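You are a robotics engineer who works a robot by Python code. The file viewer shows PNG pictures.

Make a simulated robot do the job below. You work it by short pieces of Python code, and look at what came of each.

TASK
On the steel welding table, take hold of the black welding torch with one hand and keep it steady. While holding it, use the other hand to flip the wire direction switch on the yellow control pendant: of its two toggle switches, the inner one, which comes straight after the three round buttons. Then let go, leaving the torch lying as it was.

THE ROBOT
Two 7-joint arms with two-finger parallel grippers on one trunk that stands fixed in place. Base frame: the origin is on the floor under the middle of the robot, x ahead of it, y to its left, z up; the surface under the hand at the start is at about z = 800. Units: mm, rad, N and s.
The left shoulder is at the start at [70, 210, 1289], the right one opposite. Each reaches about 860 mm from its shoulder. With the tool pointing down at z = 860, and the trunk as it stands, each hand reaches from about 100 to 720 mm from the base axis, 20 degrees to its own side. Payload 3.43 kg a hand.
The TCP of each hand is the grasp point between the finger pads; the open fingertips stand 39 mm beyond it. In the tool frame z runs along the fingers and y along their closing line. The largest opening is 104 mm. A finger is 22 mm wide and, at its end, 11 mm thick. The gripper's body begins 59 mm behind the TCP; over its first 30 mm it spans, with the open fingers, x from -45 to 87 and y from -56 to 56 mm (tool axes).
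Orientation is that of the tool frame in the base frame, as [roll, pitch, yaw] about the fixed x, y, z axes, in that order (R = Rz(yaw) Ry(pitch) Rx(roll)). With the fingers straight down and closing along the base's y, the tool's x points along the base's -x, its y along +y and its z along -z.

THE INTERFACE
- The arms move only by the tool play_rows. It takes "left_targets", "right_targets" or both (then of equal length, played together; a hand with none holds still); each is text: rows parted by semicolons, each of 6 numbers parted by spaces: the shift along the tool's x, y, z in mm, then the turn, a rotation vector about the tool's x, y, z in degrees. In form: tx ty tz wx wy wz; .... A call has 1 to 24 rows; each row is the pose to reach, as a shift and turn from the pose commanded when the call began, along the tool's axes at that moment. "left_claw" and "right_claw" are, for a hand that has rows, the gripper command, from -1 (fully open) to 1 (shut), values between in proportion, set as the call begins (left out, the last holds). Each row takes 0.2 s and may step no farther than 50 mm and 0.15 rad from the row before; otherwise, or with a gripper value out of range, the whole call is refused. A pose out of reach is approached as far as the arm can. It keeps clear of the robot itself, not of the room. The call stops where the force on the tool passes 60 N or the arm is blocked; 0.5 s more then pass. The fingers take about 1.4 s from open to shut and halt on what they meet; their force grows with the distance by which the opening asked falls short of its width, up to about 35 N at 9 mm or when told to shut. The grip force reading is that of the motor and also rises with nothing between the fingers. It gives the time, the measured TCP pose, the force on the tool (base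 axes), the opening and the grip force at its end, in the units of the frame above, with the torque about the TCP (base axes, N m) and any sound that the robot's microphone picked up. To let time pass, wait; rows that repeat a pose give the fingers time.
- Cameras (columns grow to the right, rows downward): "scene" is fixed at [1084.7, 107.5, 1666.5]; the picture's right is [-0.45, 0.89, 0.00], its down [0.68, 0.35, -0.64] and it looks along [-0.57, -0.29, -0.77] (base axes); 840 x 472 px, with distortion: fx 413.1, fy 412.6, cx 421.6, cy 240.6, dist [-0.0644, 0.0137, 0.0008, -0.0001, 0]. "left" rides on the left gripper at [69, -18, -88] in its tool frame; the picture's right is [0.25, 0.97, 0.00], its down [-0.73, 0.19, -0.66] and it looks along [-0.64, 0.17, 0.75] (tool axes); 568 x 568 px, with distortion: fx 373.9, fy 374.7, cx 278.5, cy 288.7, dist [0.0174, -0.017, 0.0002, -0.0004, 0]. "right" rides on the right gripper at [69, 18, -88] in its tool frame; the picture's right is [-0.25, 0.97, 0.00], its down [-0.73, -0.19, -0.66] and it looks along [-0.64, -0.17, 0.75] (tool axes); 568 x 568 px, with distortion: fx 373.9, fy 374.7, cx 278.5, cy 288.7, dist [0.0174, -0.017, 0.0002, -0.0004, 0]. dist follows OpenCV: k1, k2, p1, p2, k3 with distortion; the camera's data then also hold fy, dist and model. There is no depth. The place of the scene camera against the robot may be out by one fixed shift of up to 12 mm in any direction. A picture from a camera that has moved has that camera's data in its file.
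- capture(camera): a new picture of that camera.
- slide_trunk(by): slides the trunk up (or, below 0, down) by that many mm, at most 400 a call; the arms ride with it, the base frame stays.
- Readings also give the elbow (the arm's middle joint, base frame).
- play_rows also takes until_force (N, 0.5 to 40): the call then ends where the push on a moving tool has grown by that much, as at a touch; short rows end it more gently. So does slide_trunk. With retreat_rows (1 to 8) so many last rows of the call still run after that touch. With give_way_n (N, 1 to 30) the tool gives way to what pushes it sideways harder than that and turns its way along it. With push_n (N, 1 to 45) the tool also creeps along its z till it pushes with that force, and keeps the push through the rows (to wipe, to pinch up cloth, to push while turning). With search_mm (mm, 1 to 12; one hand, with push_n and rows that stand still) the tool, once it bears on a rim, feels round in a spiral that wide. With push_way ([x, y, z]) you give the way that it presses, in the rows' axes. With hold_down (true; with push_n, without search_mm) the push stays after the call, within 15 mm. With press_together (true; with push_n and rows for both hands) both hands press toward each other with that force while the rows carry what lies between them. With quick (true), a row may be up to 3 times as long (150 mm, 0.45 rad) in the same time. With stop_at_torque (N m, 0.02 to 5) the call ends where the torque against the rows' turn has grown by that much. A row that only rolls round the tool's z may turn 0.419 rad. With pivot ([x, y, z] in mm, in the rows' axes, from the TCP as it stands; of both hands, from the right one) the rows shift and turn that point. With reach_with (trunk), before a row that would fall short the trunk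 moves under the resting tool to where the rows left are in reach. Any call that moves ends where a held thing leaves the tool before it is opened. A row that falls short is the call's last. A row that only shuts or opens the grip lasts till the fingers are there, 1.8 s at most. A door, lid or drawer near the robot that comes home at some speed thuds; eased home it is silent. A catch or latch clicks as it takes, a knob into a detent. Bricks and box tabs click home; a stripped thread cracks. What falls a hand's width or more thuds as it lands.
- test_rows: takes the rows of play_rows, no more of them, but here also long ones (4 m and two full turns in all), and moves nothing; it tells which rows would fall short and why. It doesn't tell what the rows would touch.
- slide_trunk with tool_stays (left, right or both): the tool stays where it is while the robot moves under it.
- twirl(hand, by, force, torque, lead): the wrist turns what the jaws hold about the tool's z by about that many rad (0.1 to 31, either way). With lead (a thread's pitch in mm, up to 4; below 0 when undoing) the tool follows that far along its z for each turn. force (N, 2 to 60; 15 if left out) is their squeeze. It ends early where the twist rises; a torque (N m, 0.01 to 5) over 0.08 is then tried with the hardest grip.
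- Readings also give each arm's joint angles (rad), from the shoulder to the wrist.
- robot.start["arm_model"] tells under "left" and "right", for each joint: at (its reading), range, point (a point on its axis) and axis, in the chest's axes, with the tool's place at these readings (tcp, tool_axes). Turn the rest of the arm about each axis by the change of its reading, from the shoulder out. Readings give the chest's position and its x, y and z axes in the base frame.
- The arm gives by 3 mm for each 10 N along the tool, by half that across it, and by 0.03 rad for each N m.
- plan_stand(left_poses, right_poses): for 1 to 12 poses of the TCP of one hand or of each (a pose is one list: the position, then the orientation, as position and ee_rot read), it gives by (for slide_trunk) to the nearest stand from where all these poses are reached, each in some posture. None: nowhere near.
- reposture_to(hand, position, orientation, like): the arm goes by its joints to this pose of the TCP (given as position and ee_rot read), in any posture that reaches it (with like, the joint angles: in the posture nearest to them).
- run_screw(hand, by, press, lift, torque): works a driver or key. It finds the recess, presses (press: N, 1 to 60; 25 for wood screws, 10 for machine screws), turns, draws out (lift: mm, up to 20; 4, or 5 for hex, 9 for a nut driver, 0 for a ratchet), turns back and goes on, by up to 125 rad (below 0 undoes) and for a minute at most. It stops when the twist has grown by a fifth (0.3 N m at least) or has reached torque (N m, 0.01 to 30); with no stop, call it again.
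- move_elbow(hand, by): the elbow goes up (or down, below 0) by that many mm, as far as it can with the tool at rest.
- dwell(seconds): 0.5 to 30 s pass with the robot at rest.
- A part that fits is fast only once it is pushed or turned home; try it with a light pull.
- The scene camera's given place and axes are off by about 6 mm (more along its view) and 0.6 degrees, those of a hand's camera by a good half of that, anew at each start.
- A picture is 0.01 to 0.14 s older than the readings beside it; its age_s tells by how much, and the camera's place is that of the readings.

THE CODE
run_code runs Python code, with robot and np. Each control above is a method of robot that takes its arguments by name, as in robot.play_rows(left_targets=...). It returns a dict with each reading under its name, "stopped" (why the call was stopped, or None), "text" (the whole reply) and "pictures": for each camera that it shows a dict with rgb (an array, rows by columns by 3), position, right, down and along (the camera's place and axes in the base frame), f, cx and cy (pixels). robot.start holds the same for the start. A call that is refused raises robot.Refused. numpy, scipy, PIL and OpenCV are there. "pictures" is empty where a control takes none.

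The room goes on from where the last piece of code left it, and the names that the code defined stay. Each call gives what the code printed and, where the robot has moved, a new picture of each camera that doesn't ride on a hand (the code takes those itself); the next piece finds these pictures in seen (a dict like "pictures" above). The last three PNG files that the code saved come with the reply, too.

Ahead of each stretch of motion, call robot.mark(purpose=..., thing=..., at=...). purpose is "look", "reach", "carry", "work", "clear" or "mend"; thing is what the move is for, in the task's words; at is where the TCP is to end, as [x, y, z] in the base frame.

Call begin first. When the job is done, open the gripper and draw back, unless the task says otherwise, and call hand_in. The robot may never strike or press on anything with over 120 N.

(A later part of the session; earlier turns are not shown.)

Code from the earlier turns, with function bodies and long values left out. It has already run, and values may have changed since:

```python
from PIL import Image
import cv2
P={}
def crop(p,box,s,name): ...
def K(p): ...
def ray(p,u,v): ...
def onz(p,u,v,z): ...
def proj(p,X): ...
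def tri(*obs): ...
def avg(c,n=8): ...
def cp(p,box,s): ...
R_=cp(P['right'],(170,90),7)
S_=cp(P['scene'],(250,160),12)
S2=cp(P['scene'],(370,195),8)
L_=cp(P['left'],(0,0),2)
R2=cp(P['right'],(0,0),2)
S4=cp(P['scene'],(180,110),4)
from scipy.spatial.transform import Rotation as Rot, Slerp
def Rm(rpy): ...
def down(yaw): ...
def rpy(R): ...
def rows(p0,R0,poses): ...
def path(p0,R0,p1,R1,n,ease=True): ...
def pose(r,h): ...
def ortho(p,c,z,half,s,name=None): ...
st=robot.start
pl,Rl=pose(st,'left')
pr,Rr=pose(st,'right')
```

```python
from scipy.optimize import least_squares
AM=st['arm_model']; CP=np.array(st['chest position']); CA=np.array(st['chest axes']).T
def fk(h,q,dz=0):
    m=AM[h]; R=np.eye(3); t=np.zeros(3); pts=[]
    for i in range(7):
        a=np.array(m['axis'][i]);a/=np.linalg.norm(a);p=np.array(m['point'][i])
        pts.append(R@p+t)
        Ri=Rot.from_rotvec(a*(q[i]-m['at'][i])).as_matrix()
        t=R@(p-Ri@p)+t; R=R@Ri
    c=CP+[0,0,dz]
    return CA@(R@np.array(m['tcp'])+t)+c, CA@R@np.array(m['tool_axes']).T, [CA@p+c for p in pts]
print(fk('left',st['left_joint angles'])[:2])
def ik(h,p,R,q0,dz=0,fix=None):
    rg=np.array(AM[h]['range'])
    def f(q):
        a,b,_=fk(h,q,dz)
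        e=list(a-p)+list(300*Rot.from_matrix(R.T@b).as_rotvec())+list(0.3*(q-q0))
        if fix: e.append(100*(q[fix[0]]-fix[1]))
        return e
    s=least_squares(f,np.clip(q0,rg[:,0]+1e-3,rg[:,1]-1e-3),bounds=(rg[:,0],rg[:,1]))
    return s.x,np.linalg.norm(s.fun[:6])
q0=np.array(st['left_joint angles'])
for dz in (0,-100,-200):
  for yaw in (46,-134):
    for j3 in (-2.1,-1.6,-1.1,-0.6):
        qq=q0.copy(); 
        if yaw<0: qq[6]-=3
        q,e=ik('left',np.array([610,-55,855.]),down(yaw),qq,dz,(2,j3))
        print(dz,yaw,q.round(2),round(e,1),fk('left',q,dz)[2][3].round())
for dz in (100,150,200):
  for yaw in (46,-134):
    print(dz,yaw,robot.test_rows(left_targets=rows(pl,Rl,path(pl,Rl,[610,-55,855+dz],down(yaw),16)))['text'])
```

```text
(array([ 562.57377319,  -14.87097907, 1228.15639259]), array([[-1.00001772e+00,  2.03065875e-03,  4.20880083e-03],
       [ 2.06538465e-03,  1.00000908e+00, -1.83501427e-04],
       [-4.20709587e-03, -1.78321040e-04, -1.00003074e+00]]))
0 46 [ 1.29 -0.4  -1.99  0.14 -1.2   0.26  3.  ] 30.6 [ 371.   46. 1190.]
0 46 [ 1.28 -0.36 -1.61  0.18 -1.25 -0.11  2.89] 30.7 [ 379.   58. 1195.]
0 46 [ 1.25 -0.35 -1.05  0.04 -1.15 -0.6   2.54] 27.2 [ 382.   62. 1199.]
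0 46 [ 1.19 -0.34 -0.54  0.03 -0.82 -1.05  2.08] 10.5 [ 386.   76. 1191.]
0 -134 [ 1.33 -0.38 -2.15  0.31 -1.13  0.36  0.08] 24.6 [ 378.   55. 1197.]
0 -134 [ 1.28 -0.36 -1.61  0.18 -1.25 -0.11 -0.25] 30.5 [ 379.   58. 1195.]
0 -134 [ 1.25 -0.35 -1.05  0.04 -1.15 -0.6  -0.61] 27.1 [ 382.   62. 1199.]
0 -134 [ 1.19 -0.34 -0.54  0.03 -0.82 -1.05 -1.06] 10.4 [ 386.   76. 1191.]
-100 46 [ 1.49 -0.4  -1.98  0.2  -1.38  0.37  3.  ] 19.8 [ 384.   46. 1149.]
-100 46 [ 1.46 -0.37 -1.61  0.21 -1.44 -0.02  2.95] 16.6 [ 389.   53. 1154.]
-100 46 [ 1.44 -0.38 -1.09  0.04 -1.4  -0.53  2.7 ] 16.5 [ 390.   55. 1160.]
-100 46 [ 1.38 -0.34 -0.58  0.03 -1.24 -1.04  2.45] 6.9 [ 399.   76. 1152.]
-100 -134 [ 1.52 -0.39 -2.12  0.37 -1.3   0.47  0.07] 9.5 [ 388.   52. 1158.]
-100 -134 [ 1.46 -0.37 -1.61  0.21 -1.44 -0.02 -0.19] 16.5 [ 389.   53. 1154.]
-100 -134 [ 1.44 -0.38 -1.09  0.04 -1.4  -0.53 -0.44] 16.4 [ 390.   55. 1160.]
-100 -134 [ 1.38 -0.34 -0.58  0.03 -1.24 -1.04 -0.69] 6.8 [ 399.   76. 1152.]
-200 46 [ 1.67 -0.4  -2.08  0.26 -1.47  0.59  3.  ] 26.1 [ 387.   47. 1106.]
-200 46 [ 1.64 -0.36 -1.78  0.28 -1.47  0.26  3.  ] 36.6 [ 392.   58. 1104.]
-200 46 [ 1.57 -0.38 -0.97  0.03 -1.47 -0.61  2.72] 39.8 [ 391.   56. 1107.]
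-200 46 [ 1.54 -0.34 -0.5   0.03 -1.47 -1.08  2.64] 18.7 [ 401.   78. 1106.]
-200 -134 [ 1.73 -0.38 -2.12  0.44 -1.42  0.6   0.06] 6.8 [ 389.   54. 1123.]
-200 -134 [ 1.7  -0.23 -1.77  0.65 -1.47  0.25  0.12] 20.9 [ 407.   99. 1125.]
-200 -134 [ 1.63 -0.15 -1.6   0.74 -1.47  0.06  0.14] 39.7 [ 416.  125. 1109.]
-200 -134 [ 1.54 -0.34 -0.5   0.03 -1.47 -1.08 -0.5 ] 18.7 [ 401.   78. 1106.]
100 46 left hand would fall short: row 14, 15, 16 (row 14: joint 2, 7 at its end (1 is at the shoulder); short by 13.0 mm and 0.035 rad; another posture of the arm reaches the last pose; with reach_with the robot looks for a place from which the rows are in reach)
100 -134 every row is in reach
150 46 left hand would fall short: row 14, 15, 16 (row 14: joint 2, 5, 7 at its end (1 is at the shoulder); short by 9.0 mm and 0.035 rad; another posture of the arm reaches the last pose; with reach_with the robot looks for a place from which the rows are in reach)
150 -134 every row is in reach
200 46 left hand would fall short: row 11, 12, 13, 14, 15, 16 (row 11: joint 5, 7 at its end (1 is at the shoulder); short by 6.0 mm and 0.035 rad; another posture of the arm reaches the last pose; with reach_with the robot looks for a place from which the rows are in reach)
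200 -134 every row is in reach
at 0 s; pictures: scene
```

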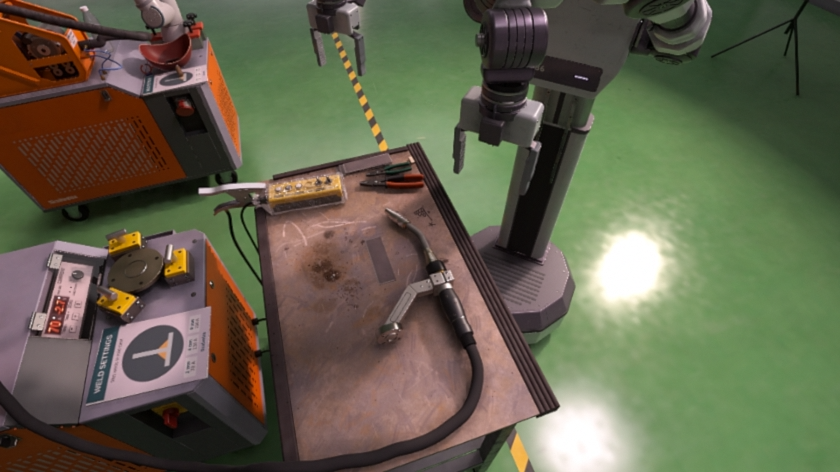

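```python
def lean(yaw,a,b=0): return down(yaw)@Rot.from_euler('xy',[a,b],degrees=True).as_matrix()
print(lean(46,10)[:,2], lean(46,0,10)[:,2])
for dz in (0,100,150,200):
  for a,b in ((5,0),(10,0),(15,0),(10,10),(10,-10),(0,-10),(0,10)):
    t=robot.test_rows(left_targets=rows(pl,Rl,path(pl,Rl,[610,-55,855+dz],lean(46,a,b),12)))['text']
    print(dz,a,b,t[:130])
```

```text
[ 0.12491205 -0.12062616 -0.98480775] [-0.12062616 -0.12491205 -0.98480775]
0 5 0 left hand would fall short: row 11, 12 (row 11: joint 2, 7 at its end (1 is at the shoulder); short by 10.0 mm and 0.017 rad; anot
0 10 0 every row is in reach
0 15 0 every row is in reach
0 10 10 left hand would fall short: row 12 (row 12: joint 7 at its end (1 is at the shoulder); short by 14.0 mm and 0.035 rad; another pos
0 10 -10 left hand would fall short: row 6, 7, 8, 9, 10 (row 6: joint 5, 7 at its end (1 is at the shoulder); short by 30.0 mm and 0.07 rad
0 0 -10 left hand would fall short: row 10, 11, 12 (row 10: joint 2, 7 at its end (1 is at the shoulder); short by 18.0 mm and 0.035 rad; 
0 0 10 left hand would fall short: row 9, 10, 11, 12 (row 9: joint 2, 7 at its end (1 is at the shoulder); short by 20.0 mm and 0.052 rad
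100 5 0 left hand would fall short: row 7, 8, 9, 10 (row 7: joint 5, 7 at its end (1 is at the shoulder); short by 10.0 mm and 0.035 rad; 
100 10 0 left hand would fall short: row 7, 8, 9, 10, 11, 12 (row 7: joint 5, 7 at its end (1 is at the shoulder); short by 29.0 mm and 0.0
100 15 0 left hand would fall short: row 6, 7, 8, 9, 10, 11, 12 (row 6: joint 5, 7 at its end (1 is at the shoulder); short by 10.0 mm and 
100 10 10 every row is in reach
100 10 -10 left hand would fall short: row 6, 7, 8, 9, 10, 11, 12 (row 6: joint 5, 7 at its end (1 is at the shoulder); short by 26.0 mm and 
100 0 -10 left hand would fall short: row 6, 7, 8, 9, 10, 11, 12 (row 6: joint 5, 7 at its end (1 is at the shoulder); short by 6.0 mm and 0
100 0 10 left hand would fall short: row 10, 11, 12 (row 10: joint 2, 7 at its end (1 is at the shoulder); short by 19.0 mm and 0.052 rad; 
150 5 0 left hand would fall short: row 7, 8, 9, 10, 11, 12 (row 7: joint 5, 7 at its end (1 is at the shoulder); short by 12.0 mm and 0.0
150 10 0 left hand would fall short: row 7, 8, 9, 10, 11, 12 (row 7: joint 5, 7 at its end (1 is at the shoulder); short by 24.0 mm and 0.0
150 15 0 left hand would fall short: row 6, 7, 8, 9, 10, 11, 12 (row 6: joint 5, 7 at its end (1 is at the shoulder); short by 12.0 mm and 
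150 10 10 left hand would fall short: row 8, 9, 10, 11, 12 (row 8: joint 5, 7 at its end (1 is at the shoulder); short by 20.0 mm and 0.07 r
150 10 -10 left hand would fall short: row 6, 7, 8, 9, 10, 11, 12 (row 6: joint 5, 7 at its end (1 is at the shoulder); short by 20.0 mm and 
150 0 -10 left hand would fall short: row 7, 8, 9, 10, 11, 12 (row 7: joint 5, 7 at its end (1 is at the shoulder); short by 24.0 mm and 0.0
150 0 10 left hand would fall short: row 10, 11, 12 (row 10: joint 2, 7 at its end (1 is at the shoulder); short by 12.0 mm and 0.052 rad; 
200 5 0 left hand would fall short: row 7, 8, 9, 10, 11, 12 (row 7: joint 5, 7 at its end (1 is at the shoulder); short by 9.0 mm and 0.05
200 10 0 left hand would fall short: row 7, 8, 9, 10, 11, 12 (row 7: joint 5, 7 at its end (1 is at the shoulder); short by 19.0 mm and 0.0
200 15 0 left hand would fall short: row 6, 7, 8, 9, 10, 11, 12 (row 6: joint 5, 7 at its end (1 is at the shoulder); short by 7.0 mm and 0
200 10 10 left hand would fall short: row 8, 9, 10, 11, 12 (row 8: joint 5, 7 at its end (1 is at the shoulder); short by 17.0 mm and 0.087 
200 10 -10 left hand would fall short: row 6, 7, 8, 9, 10, 11, 12 (row 6: joint 5, 7 at its end (1 is at the shoulder); short by 13.0 mm and 
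200 0 -10 left hand would fall short: row 7, 8, 9, 10, 11, 12 (row 7: joint 5, 7 at its end (1 is at the shoulder); short by 18.0 mm and 0.0
200 0 10 left hand would fall short: row 10, 11, 12 (row 10: joint 2, 7 at its end (1 is at the shoulder); short by 10.0 mm and 0.052 rad;
at 0 s; pictures: scene
```

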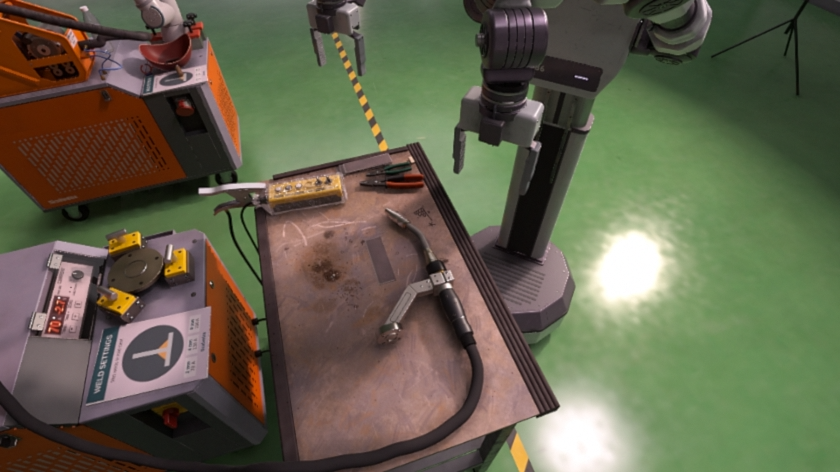

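```python
for a in (10,12,14):
  RL=lean(46,a); G=np.array([607,-48,855.]); H=G-RL[:,2]*100
  pL=path(pl,Rl,H,RL,12)
  print(a,H,robot.test_rows(left_targets=rows(pl,Rl,pL+path(H,RL,G+RL[:,2]*10,RL,5)))['text'])
pR=path(pr,Rr,[425,-538,985],down(55),12)
print(robot.test_rows(right_targets=rows(pr,Rr,pR+[([425,-538,905],down(y)) for y in (55,30,5,30,60,90,105)]))['text'])
```

```text
10 [594.50879545 -35.93738399 953.4807753 ] left hand would fall short: row 6, 7, 8, 9, 10, 11, 12, 13, 14, 15 (row 6: joint 5, 7 at its end (1 is at the shoulder); short by 20.0 mm and 0.07 rad; another posture of the arm reaches the last pose; with reach_with the robot looks for a place from which the rows are in reach)
12 [592.04408458 -33.55724037 952.81476007] left hand would fall short: row 6, 7, 8, 9, 10, 11, 12, 13, 14, 15, 16 (row 6: joint 5, 7 at its end (1 is at the shoulder); short by 26.0 mm and 0.087 rad; another posture of the arm reaches the last pose; with reach_with the robot looks for a place from which the rows are in reach)
14 [589.59759519 -31.19469302 952.02957263] left hand would fall short: row 6, 7, 8, 9, 10, 11, 12, 13, 14, 15, 16 (row 6: joint 5, 7 at its end (1 is at the shoulder); short by 29.0 mm and 0.087 rad; another posture of the arm reaches the last pose; with reach_with the robot looks for a place from which the rows are in reach)
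every row is in reach
at 0 s; pictures: scene
```

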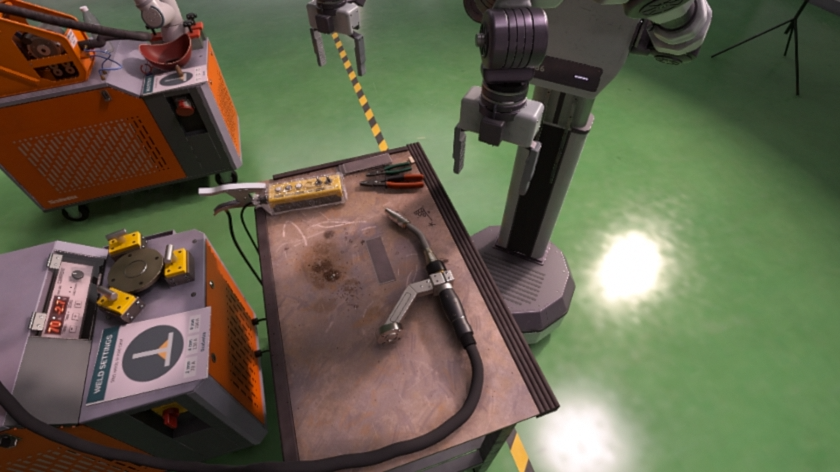

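```python
G=np.array([607,-48,855.])
for a in (6,8,10,12):
  RL=lean(-134,-a); H=G-RL[:,2]*100
  pL=path(pl,Rl,H,RL,18,ease=False)
  print(-134,a,H,robot.test_rows(left_targets=rows(pl,Rl,pL+path(H,RL,G+RL[:,2]*10,RL,5)))['text'])
for a in (8,10,12):
 for yh,ah in ((46,0),(46,5),(38,5),(35,7),(30,8),(25,8)):
  RL=lean(46,a); H=G-RL[:,2]*100; RH=lean(yh,ah)
  pL=path(pl,Rl,H,RH,12)
  print(46,a,yh,ah,robot.test_rows(left_targets=rows(pl,Rl,pL+path(H,RH,G+RL[:,2]*10,RL,8)))['text'][:150])
RL=lean(46,12)
for d in (0,100):
  for j3 in (-2.4,-2.1,-1.8,-1.5,-1.2,-.9,-0.6,-.3):
    q,e=ik('left',G-RL[:,2]*d+[-4,4,2],RL,q0,0,(2,j3)); print(d,q.round(2),round(e,1),fk('left',q)[2][3].round())
```

```text
-134 6 [599.48085161 -40.7388428  954.45218954] every row is in reach
-134 8 [596.98872493 -38.33222405 954.02680687] every row is in reach
-134 10 [594.50879545 -35.93738399 953.4807753 ] every row is in reach
-134 12 [592.04408458 -33.55724037 952.81476007] every row is in reach
46 8 46 0 left hand would fall short: row 7, 8, 9, 10, 11, 12, 13 (row 7: joint 5, 7 at its end (1 is at the shoulder); short by 19.0 mm and 0.052 rad; another 
46 8 46 5 left hand would fall short: row 6, 7, 8, 9, 10, 11, 12, 13, 14, 15 (row 6: joint 5, 7 at its end (1 is at the shoulder); short by 7.0 mm and 0.017 rad
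46 8 38 5 left hand would fall short: row 8, 9, 10, 11 (row 8: joint 5, 7 at its end (1 is at the shoulder); short by 18.0 mm and 0.052 rad; another posture of 
46 8 35 7 every row is in reach
46 8 30 8 every row is in reach
46 8 25 8 every row is in reach
46 10 46 0 left hand would fall short: row 7, 8, 9, 10, 11, 12, 13, 14, 15 (row 7: joint 5, 7 at its end (1 is at the shoulder); short by 26.0 mm and 0.07 rad; a
46 10 46 5 left hand would fall short: row 6, 7, 8, 9, 10, 11, 12, 13, 14, 15, 16 (row 6: joint 5, 7 at its end (1 is at the shoulder); short by 10.0 mm and 0.03
46 10 38 5 left hand would fall short: row 8, 9, 10, 11, 12 (row 8: joint 5, 7 at its end (1 is at the shoulder); short by 27.0 mm and 0.07 rad; another posture 
46 10 35 7 left hand would fall short: row 9, 10 (row 9: joint 5, 7 at its end (1 is at the shoulder); short by 25.0 mm and 0.07 rad; another posture of the arm 
46 10 30 8 every row is in reach
46 10 25 8 every row is in reach
46 12 46 0 left hand would fall short: row 7, 8, 9, 10, 11, 12, 13, 14, 15, 16 (row 7: joint 5, 7 at its end (1 is at the shoulder); short by 29.0 mm and 0.087 r
46 12 46 5 left hand would fall short: row 6, 7, 8, 9, 10, 11, 12, 13, 14, 15, 16, 17 (row 6: joint 5, 7 at its end (1 is at the shoulder); short by 13.0 mm and 
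46 12 38 5 left hand would fall short: row 7, 8, 9, 10, 11, 12, 13 (row 7: joint 5, 7 at its end (1 is at the shoulder); short by 7.0 mm and 0.017 rad; another p
46 12 35 7 left hand would fall short: row 8, 9, 10, 11 (row 8: joint 5, 7 at its end (1 is at the shoulder); short by 18.0 mm and 0.052 rad; another posture of 
46 12 30 8 every row is in reach
46 12 25 8 every row is in reach
0 [ 1.25 -0.4  -2.13  0.03 -1.05  0.46  3.  ] 26.8 [ 366.   48. 1173.]
0 [ 1.26 -0.4  -2.02  0.07 -1.07  0.34  3.  ] 18.9 [ 367.   46. 1179.]
0 [ 1.28 -0.27 -1.76  0.33 -1.1   0.05  3.  ] 16.7 [ 389.   85. 1189.]
0 [ 1.23 -0.12 -1.48  0.62 -1.15 -0.28  3.  ] 3.4 [ 401.  139. 1175.]
0 [ 1.15 -0.1  -1.2   0.64 -1.2  -0.52  2.86] 0.0 [ 395.  147. 1155.]
0 [ 1.06 -0.11 -0.9   0.63 -1.21 -0.79  2.68] 0.0 [ 385.  148. 1133.]
0 [ 0.95 -0.13 -0.6   0.68 -1.16 -1.06  2.47] 0.0 [ 370.  146. 1107.]
0 [ 0.8  -0.19 -0.3   0.82 -0.94 -1.36  2.11] 0.0 [ 340.  133. 1069.]
100 [ 1.45 -0.4  -2.18  0.09 -1.26  0.62  3.  ] 53.7 [ 383.   48. 1233.]
100 [ 1.45 -0.4  -2.    0.09 -1.31  0.44  2.95] 48.6 [ 383.   46. 1239.]
100 [ 1.47 -0.28 -1.71  0.34 -1.33  0.12  3.  ] 46.5 [ 402.   84. 1250.]
100 [ 1.38 -0.12 -1.36  0.61 -1.4  -0.25  3.  ] 35.2 [ 415.  138. 1230.]
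100 [ 1.29 -0.07 -1.11  0.74 -1.47 -0.51  3.  ] 24.8 [ 413.  160. 1203.]
100 [ 1.22 -0.05 -0.99  0.8  -1.47 -0.64  3.  ] 24.7 [ 408.  167. 1182.]
100 [ 1.15 -0.15 -0.6   0.61 -1.47 -1.02  2.75] 31.8 [ 399.  139. 1170.]
100 [ 1.05 -0.21 -0.25  0.66 -1.47 -1.37  2.6 ] 29.1 [ 385.  128. 1142.]
at 0 s; pictures: scene
```

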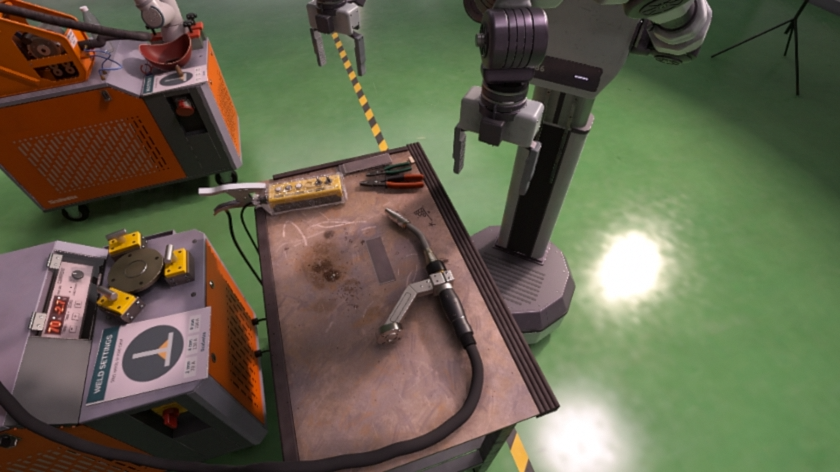

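```python
RL=lean(46,9); H=G-RL[:,2]*100; RH=lean(30,8)
pL=path(pl,Rl,H,RH,12); HR=np.array([425,-538,985.]); pR=path(pr,Rr,HR,down(55),12)
def claw(w): return float(1-2*w/104)
print(robot.test_rows(left_targets=rows(pl,Rl,pL),right_targets=rows(pr,Rr,pR))['text'])
robot.mark(purpose='reach',thing='black welding torch',at=[607,-48,855])
r=robot.play_rows(left_targets=rows(pl,Rl,pL),right_targets=rows(pr,Rr,pR),left_claw=claw(76),right_claw=claw(30))
print(r['text'])
P1={c:avg(c) for c in P}
crop(P1['left'],(0,0,568,568),2,'l.png');crop(P1['right'],(0,0,568,568),2,'r.png')
```

```text
every row is in reach
clock: 3.6
left_position: [594.3, -35.9, 954.1]
left_ee_rot: [-3.003, 0.003, -2.617]
left_force: [-0.2, -0.9, 0.0]
left_wrist_torque: [0.0, 0.0, 0.04]
left_opening: 76.1
left_grip_force: 0.1
left_joint angles: [1.461, -0.035, -1.602, 0.923, -1.339, -0.063, 3.042]
left_elbow: [422.4, 168.3, 1254.4]
right_position: [422.9, -537.7, 985.2]
right_ee_rot: [3.141, 0.004, -2.189]
right_force: [1.0, 0.9, -0.6]
right_wrist_torque: [-0.03, -0.02, -0.04]
right_opening: 29.7
right_grip_force: 0.0
right_joint angles: [-0.803, 2.213, -0.026, 1.63, -0.613, 0.377, 1.15]
right_elbow: [244.4, -496.4, 1416.6]
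left joints allow a turn about the tool's z of: [6.283, 0.0]
right joints allow a turn about the tool's z of: [2.094, -4.363]
trunk travel left (down, up): [-783.0, 157.0]
chest position: [5.5, -4.0, 1289.9]
chest axes: [[1.0, 0.0, -0.0042], [0.0, 1.0, 0.0024], [0.0042, -0.0024, 1.0]]
at 4 s; pictures: scene, l.png, r.png
```

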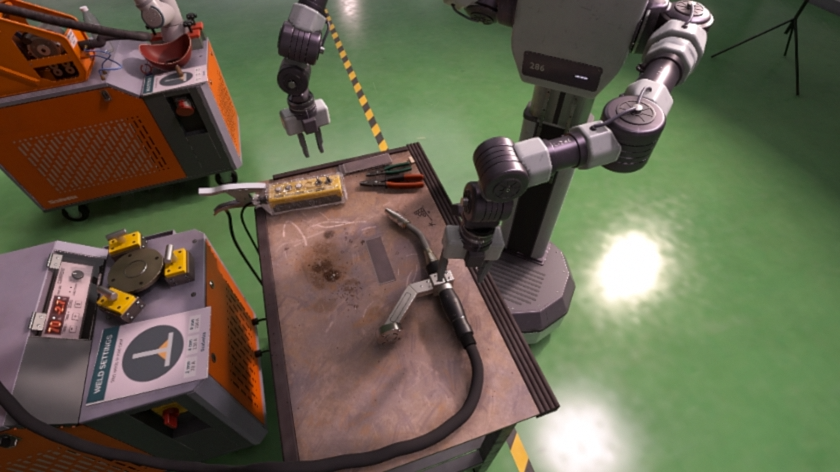

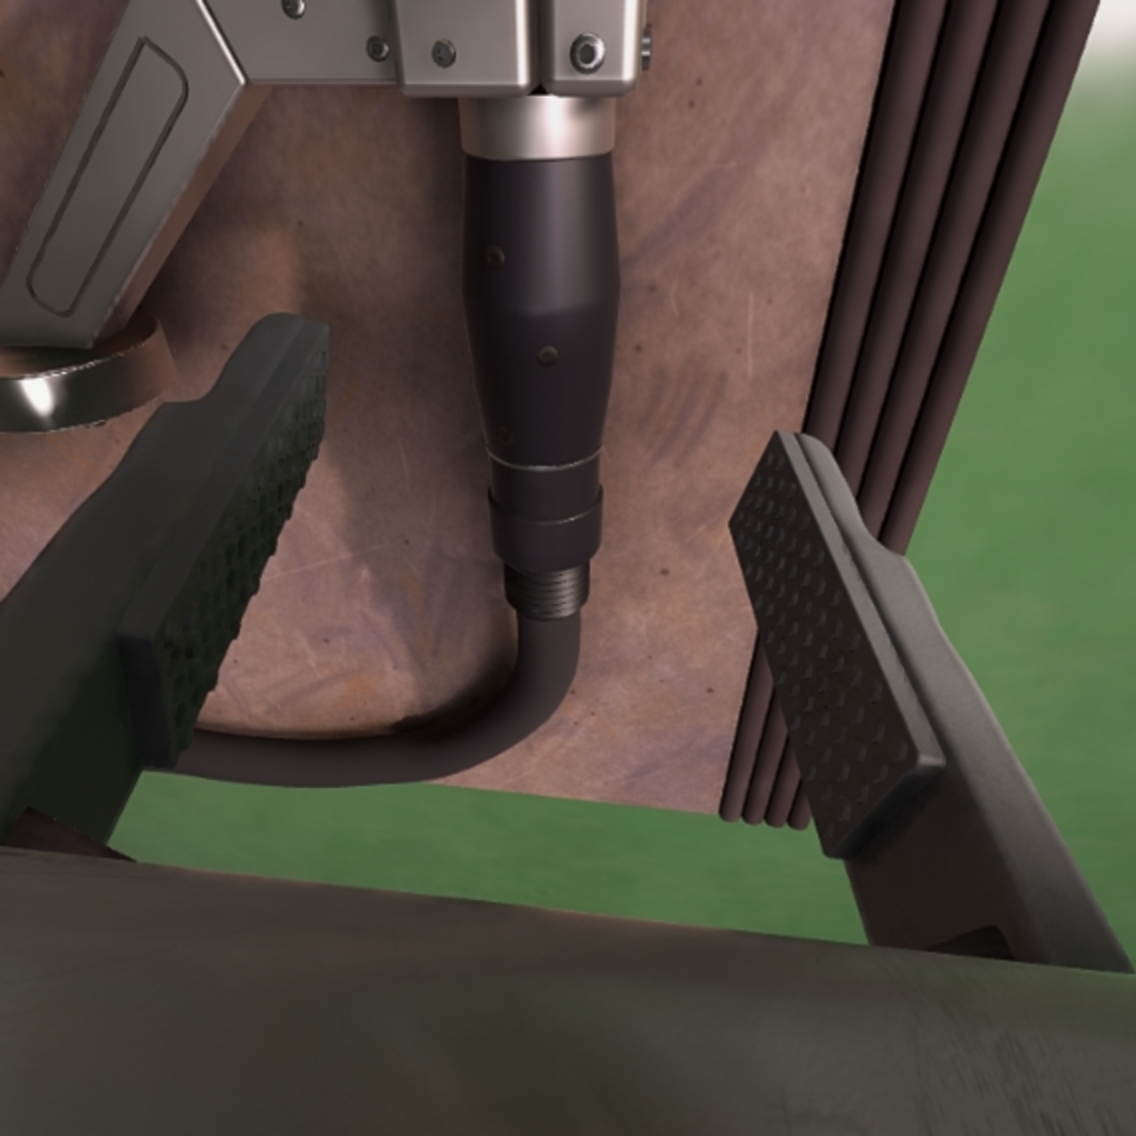

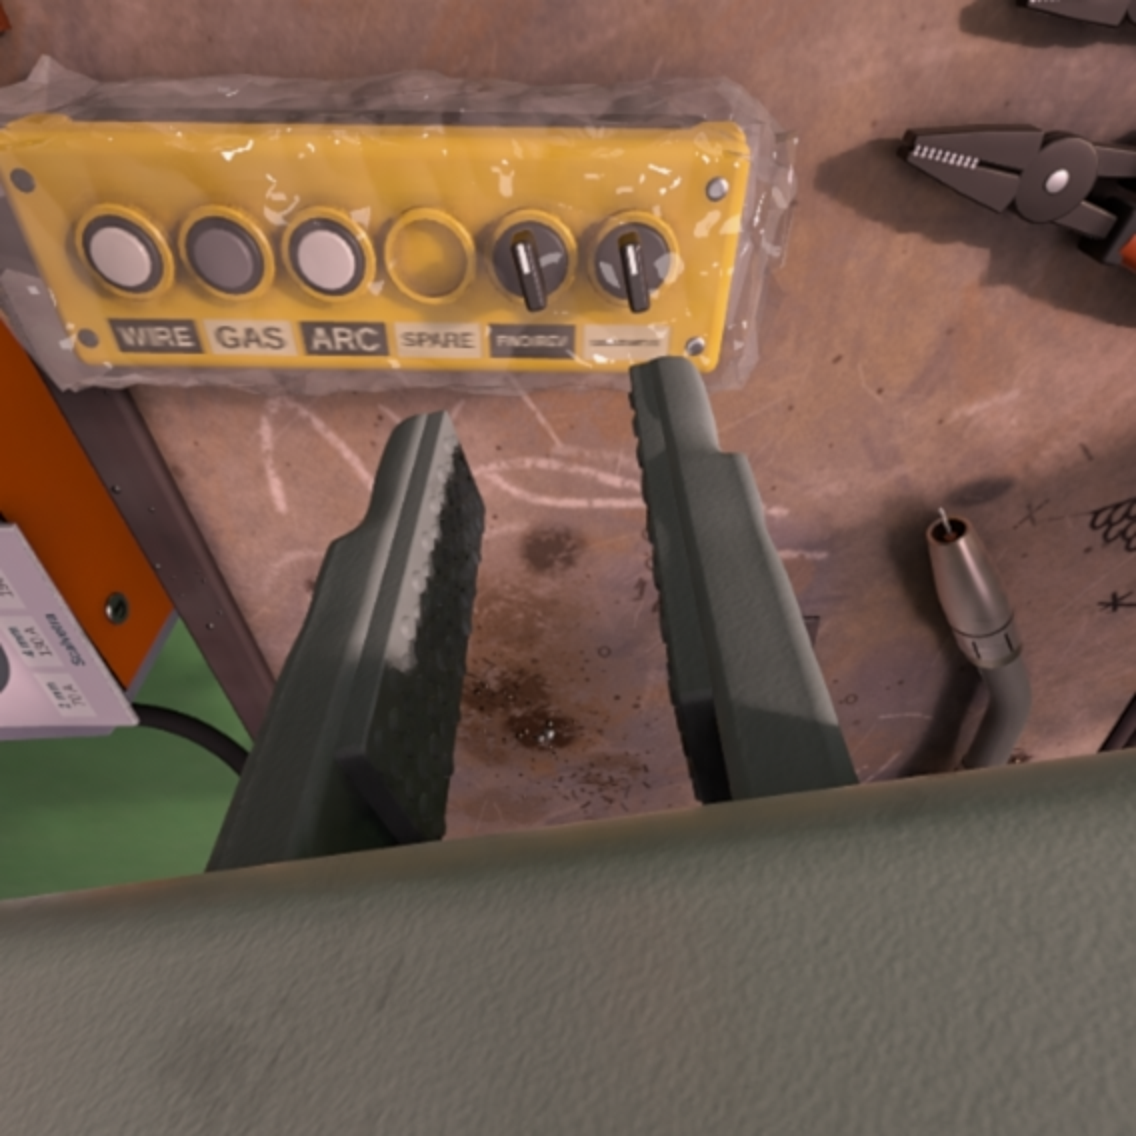

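```python
L7=cp(P['left'],(150,0),7); L1=cp(P1['left'],(0,0),2); R1=cp(P1['right'],(0,0),2)
for n,a,b in [('scr1',(117,385),(293,6)),('scr2',(242,366),(377,47)),('scr3',(323,306),(443,53)),('scr4',(489,180),(587,51)),('h1',(535,543),(494,257)),('h2',(688,648),(547,355)),('h3',(711,833),(504,436)),('t1',(1186,999),(665,571)),('t2',(867,589),(640,349)),('t3',(824,470),(651,289)),('t4',(692,107),(692,103))]:
    print(n,tri(L7(*a),L1(*b)))
print('t5',tri(L_(713,348),L1(710,690)))
for n,a,b in [('b1',(288,1048),(119,256)),('b2',(362,945),(221,258)),('b3',(441,838),(326,259)),('s1',(695,282),(717,188)),('s2',(912,442),(695,346)),('s3',(157,1068),(22,181)),('s4',(350,1173),(88,338))]:
    print(n,tri(R_(*a),R1(*b)))
print('star',tri(R2(1086,88),R1(1116,602)),'spot',tri(R2(824,520),R1(546,737)),'plier',tri(R2(676,57),R1(1057,180)),'cross',tri(R2(924,128),R1(1031,514)))
crop(P1['right'],(230,90,360,190),10,'r.png')
crop(P['right'],(235,135,295,195),18,'r0.png')
ortho(P1['right'],(450,-560),868,120,4,'ro.png')
```

```text
scr1 (array([ 598.8, -130.5,  857.1]), [0.2, 0.2])
scr2 (array([ 590.7, -112.4,  861. ]), [0.3, 0.3])
scr3 (array([577.2, -99.4, 878.3]), [0.4, 0.4])
scr4 (array([561.9, -82.1, 843.3]), [0.3, 0.3])
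h1 (array([604.1, -67.6, 857.7]), [0.8, 0.8])
h2 (array([613.1, -41.6, 855.3]), [0.6, 0.6])
h3 (array([639.8, -32.7, 854.4]), [0.9, 0.9])
t1 (array([661.6,  62.3, 805.2]), [0.8, 0.8])
t2 (array([608.3, -13.8, 807.4]), [0.6, 0.6])
t3 (array([593.6, -25.2, 804.7]), [1.0, 1.0])
t4 (array([551.9, -55.8, 808.2]), [2.8, 2.8])
t5 (array([690. , 127.4, 805.1]), [0.8, 0.8])
b1 (array([ 518.5, -638.3,  828.5]), [0.8, 0.8])
b2 (array([ 496.1, -612.9,  833.5]), [0.5, 0.5])
b3 (array([ 472.8, -587.7,  841.4]), [0.3, 0.3])
s1 (array([ 384.3, -513.5,  847.8]), [1.1, 1.1])
s2 (array([ 419.2, -484.8,  847.1]), [0.6, 0.6])
s3 (array([ 526.5, -674.3,  810.3]), [0.5, 0.5])
s4 (array([ 548.6, -635.6,  833.5]), [1.0, 1.0])
star (array([ 387.1, -201.5,  798.1]), [1.1, 1.1]) spot (array([ 659.5, -348.4,  793.5]), [1.2, 1.2]) plier (array([ 315.1, -420. ,  810. ]), [1.2, 1.2]) cross (array([ 386.4, -286.8,  797.3]), [0.1, 0.1])
at 4 s; pictures: r.png, r0.png, ro.png
```

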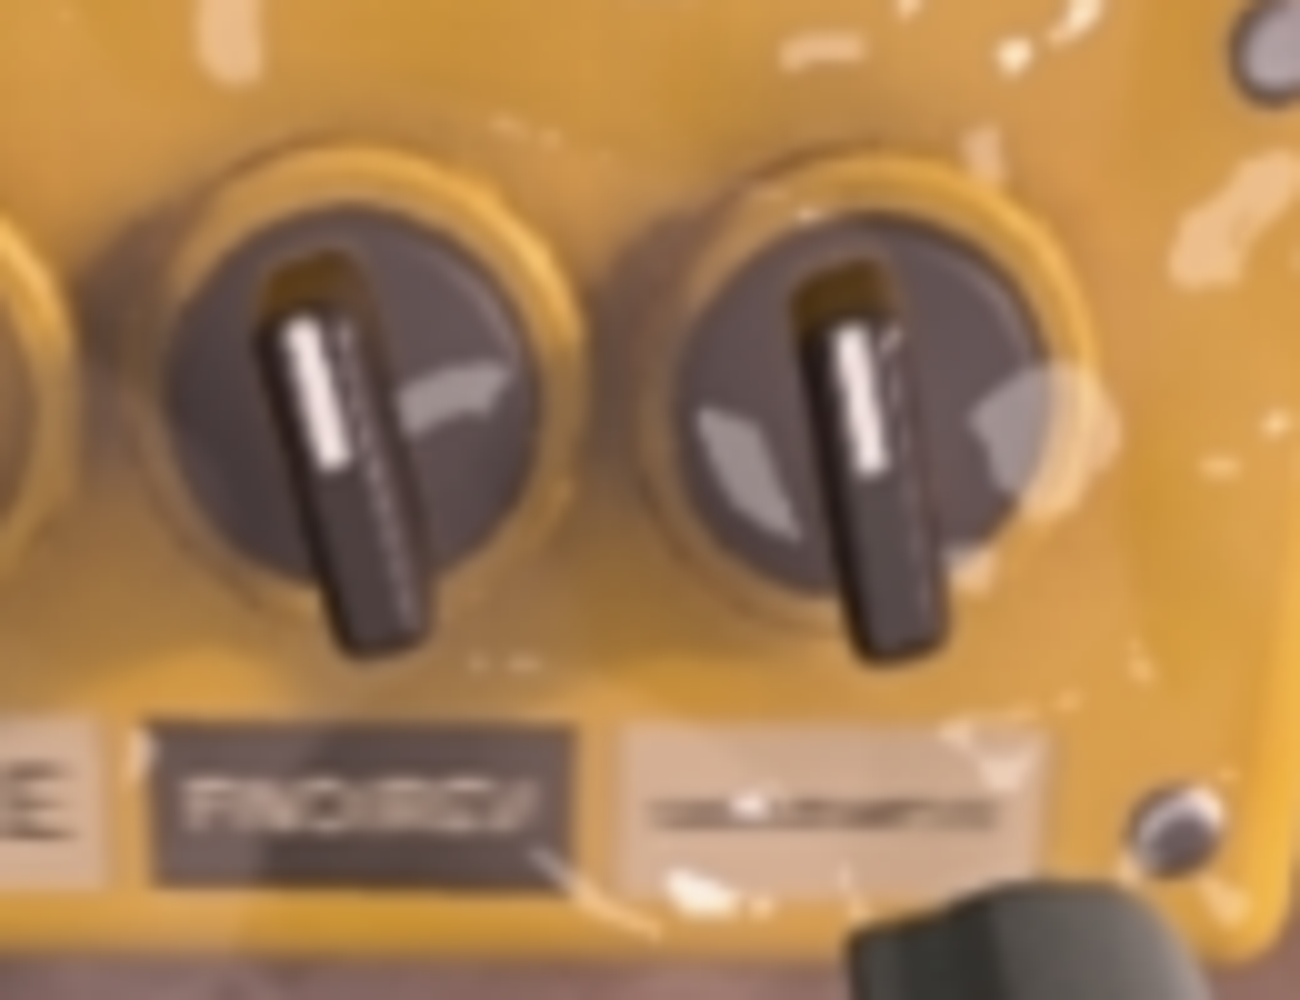

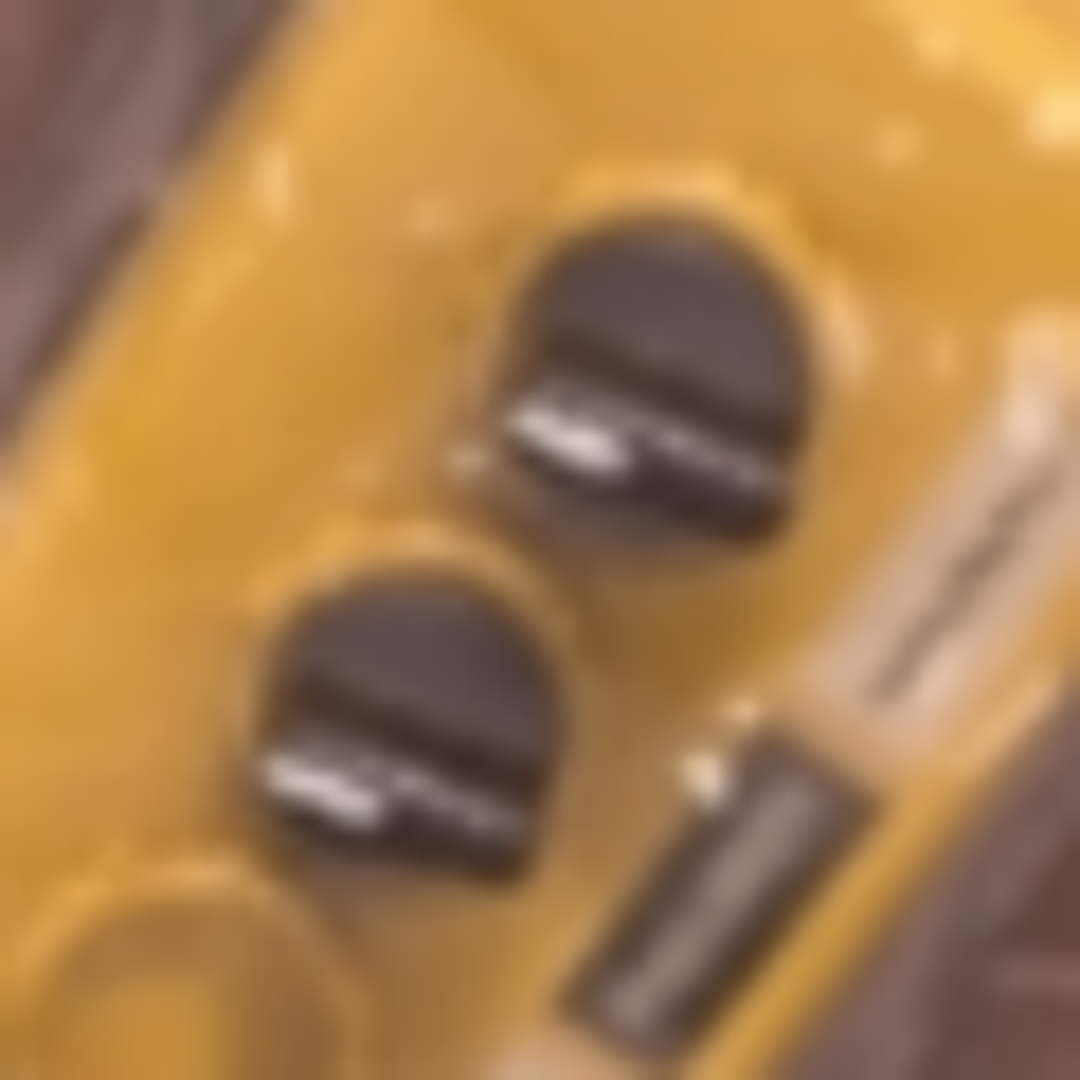

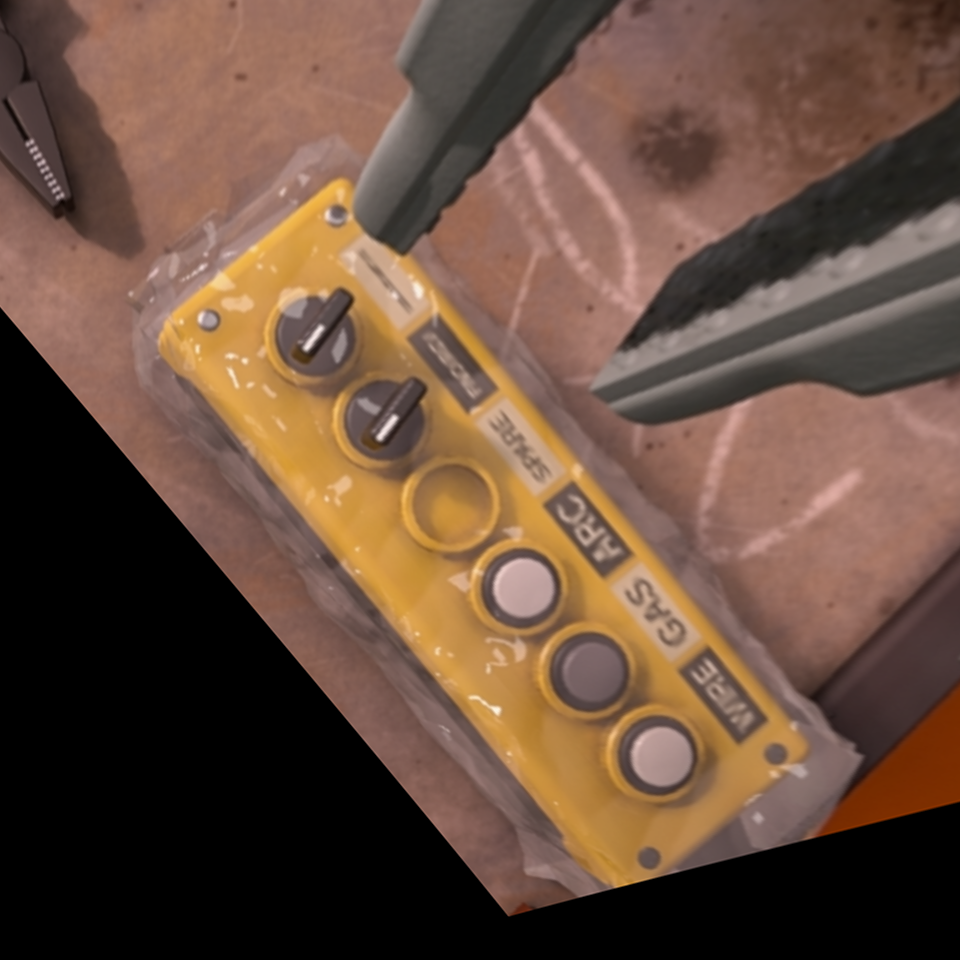

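```python
r1=r
for h in ('left','right'):
  for rr,PP in ((st,P),(r1,P1)):
    p,R=pose(rr,h); c=PP[h]
    print(h,(R.T@(c['position']-p)).round(2),(R.T@c['right']).round(4),(R.T@c['along']).round(4))
from PIL import ImageDraw
def overlay(p,box,s,name,pts=(),lines=()):
    im=Image.fromarray(p['rgb']).crop(box); im=im.resize((im.width*s,im.height*s),Image.BICUBIC); d=ImageDraw.Draw(im)
    f=lambda X:[tuple(((uv+.5-box[:2])*s).tolist()) for uv in proj(p,X)]
    for L in lines: d.line(f(L),fill=(0,255,255),width=1)
    if len(pts):
        for x,y in f(pts): d.ellipse([x-3,y-3,x+3,y+3],outline=(255,0,0),width=2)
    im.save(name)
def fingers(p,R,w):
    out=[]
    for sg in (1,-1):
        out.append([p+R@np.array(v) for v in [(11,sg*w/2,-20),(11,sg*w/2,39),(-11,sg*w/2,39),(-11,sg*w/2,-20)]])
        out.append([p+R@np.array(v) for v in [(11,sg*w/2,39),(11,sg*(w/2+11),39),(-11,sg*(w/2+11),39),(-11,sg*w/2,39)]])
    return out
overlay(P1['right'],(130,150,430,450),4,'r.png',lines=fingers(*pose(r1,'right'),29.7))
overlay(P['right'],(0,100,568,450),3,'r0.png',lines=fingers(*pose(st,'right'),104))
overlay(P1['left'],(0,100,568,450),3,'l.png',lines=fingers(*pose(r1,'left'),76))
```

```text
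left [ 68.87 -17.86 -86.91] [ 2.533e-01  9.674e-01 -9.000e-04] [-0.6354  0.1671  0.7539]
left [ 69.75 -19.52 -87.86] [0.2528 0.9675 0.0016] [-0.6344  0.1645  0.7553]
right [ 67.48  17.79 -88.92] [-0.2532  0.9675 -0.0012] [-0.635  -0.1653  0.7547]
right [ 68.34  17.46 -89.56] [-0.2523  0.9676  0.0013] [-0.6349 -0.1666  0.7544]
at 4 s; pictures: r.png, r0.png, l.png
```

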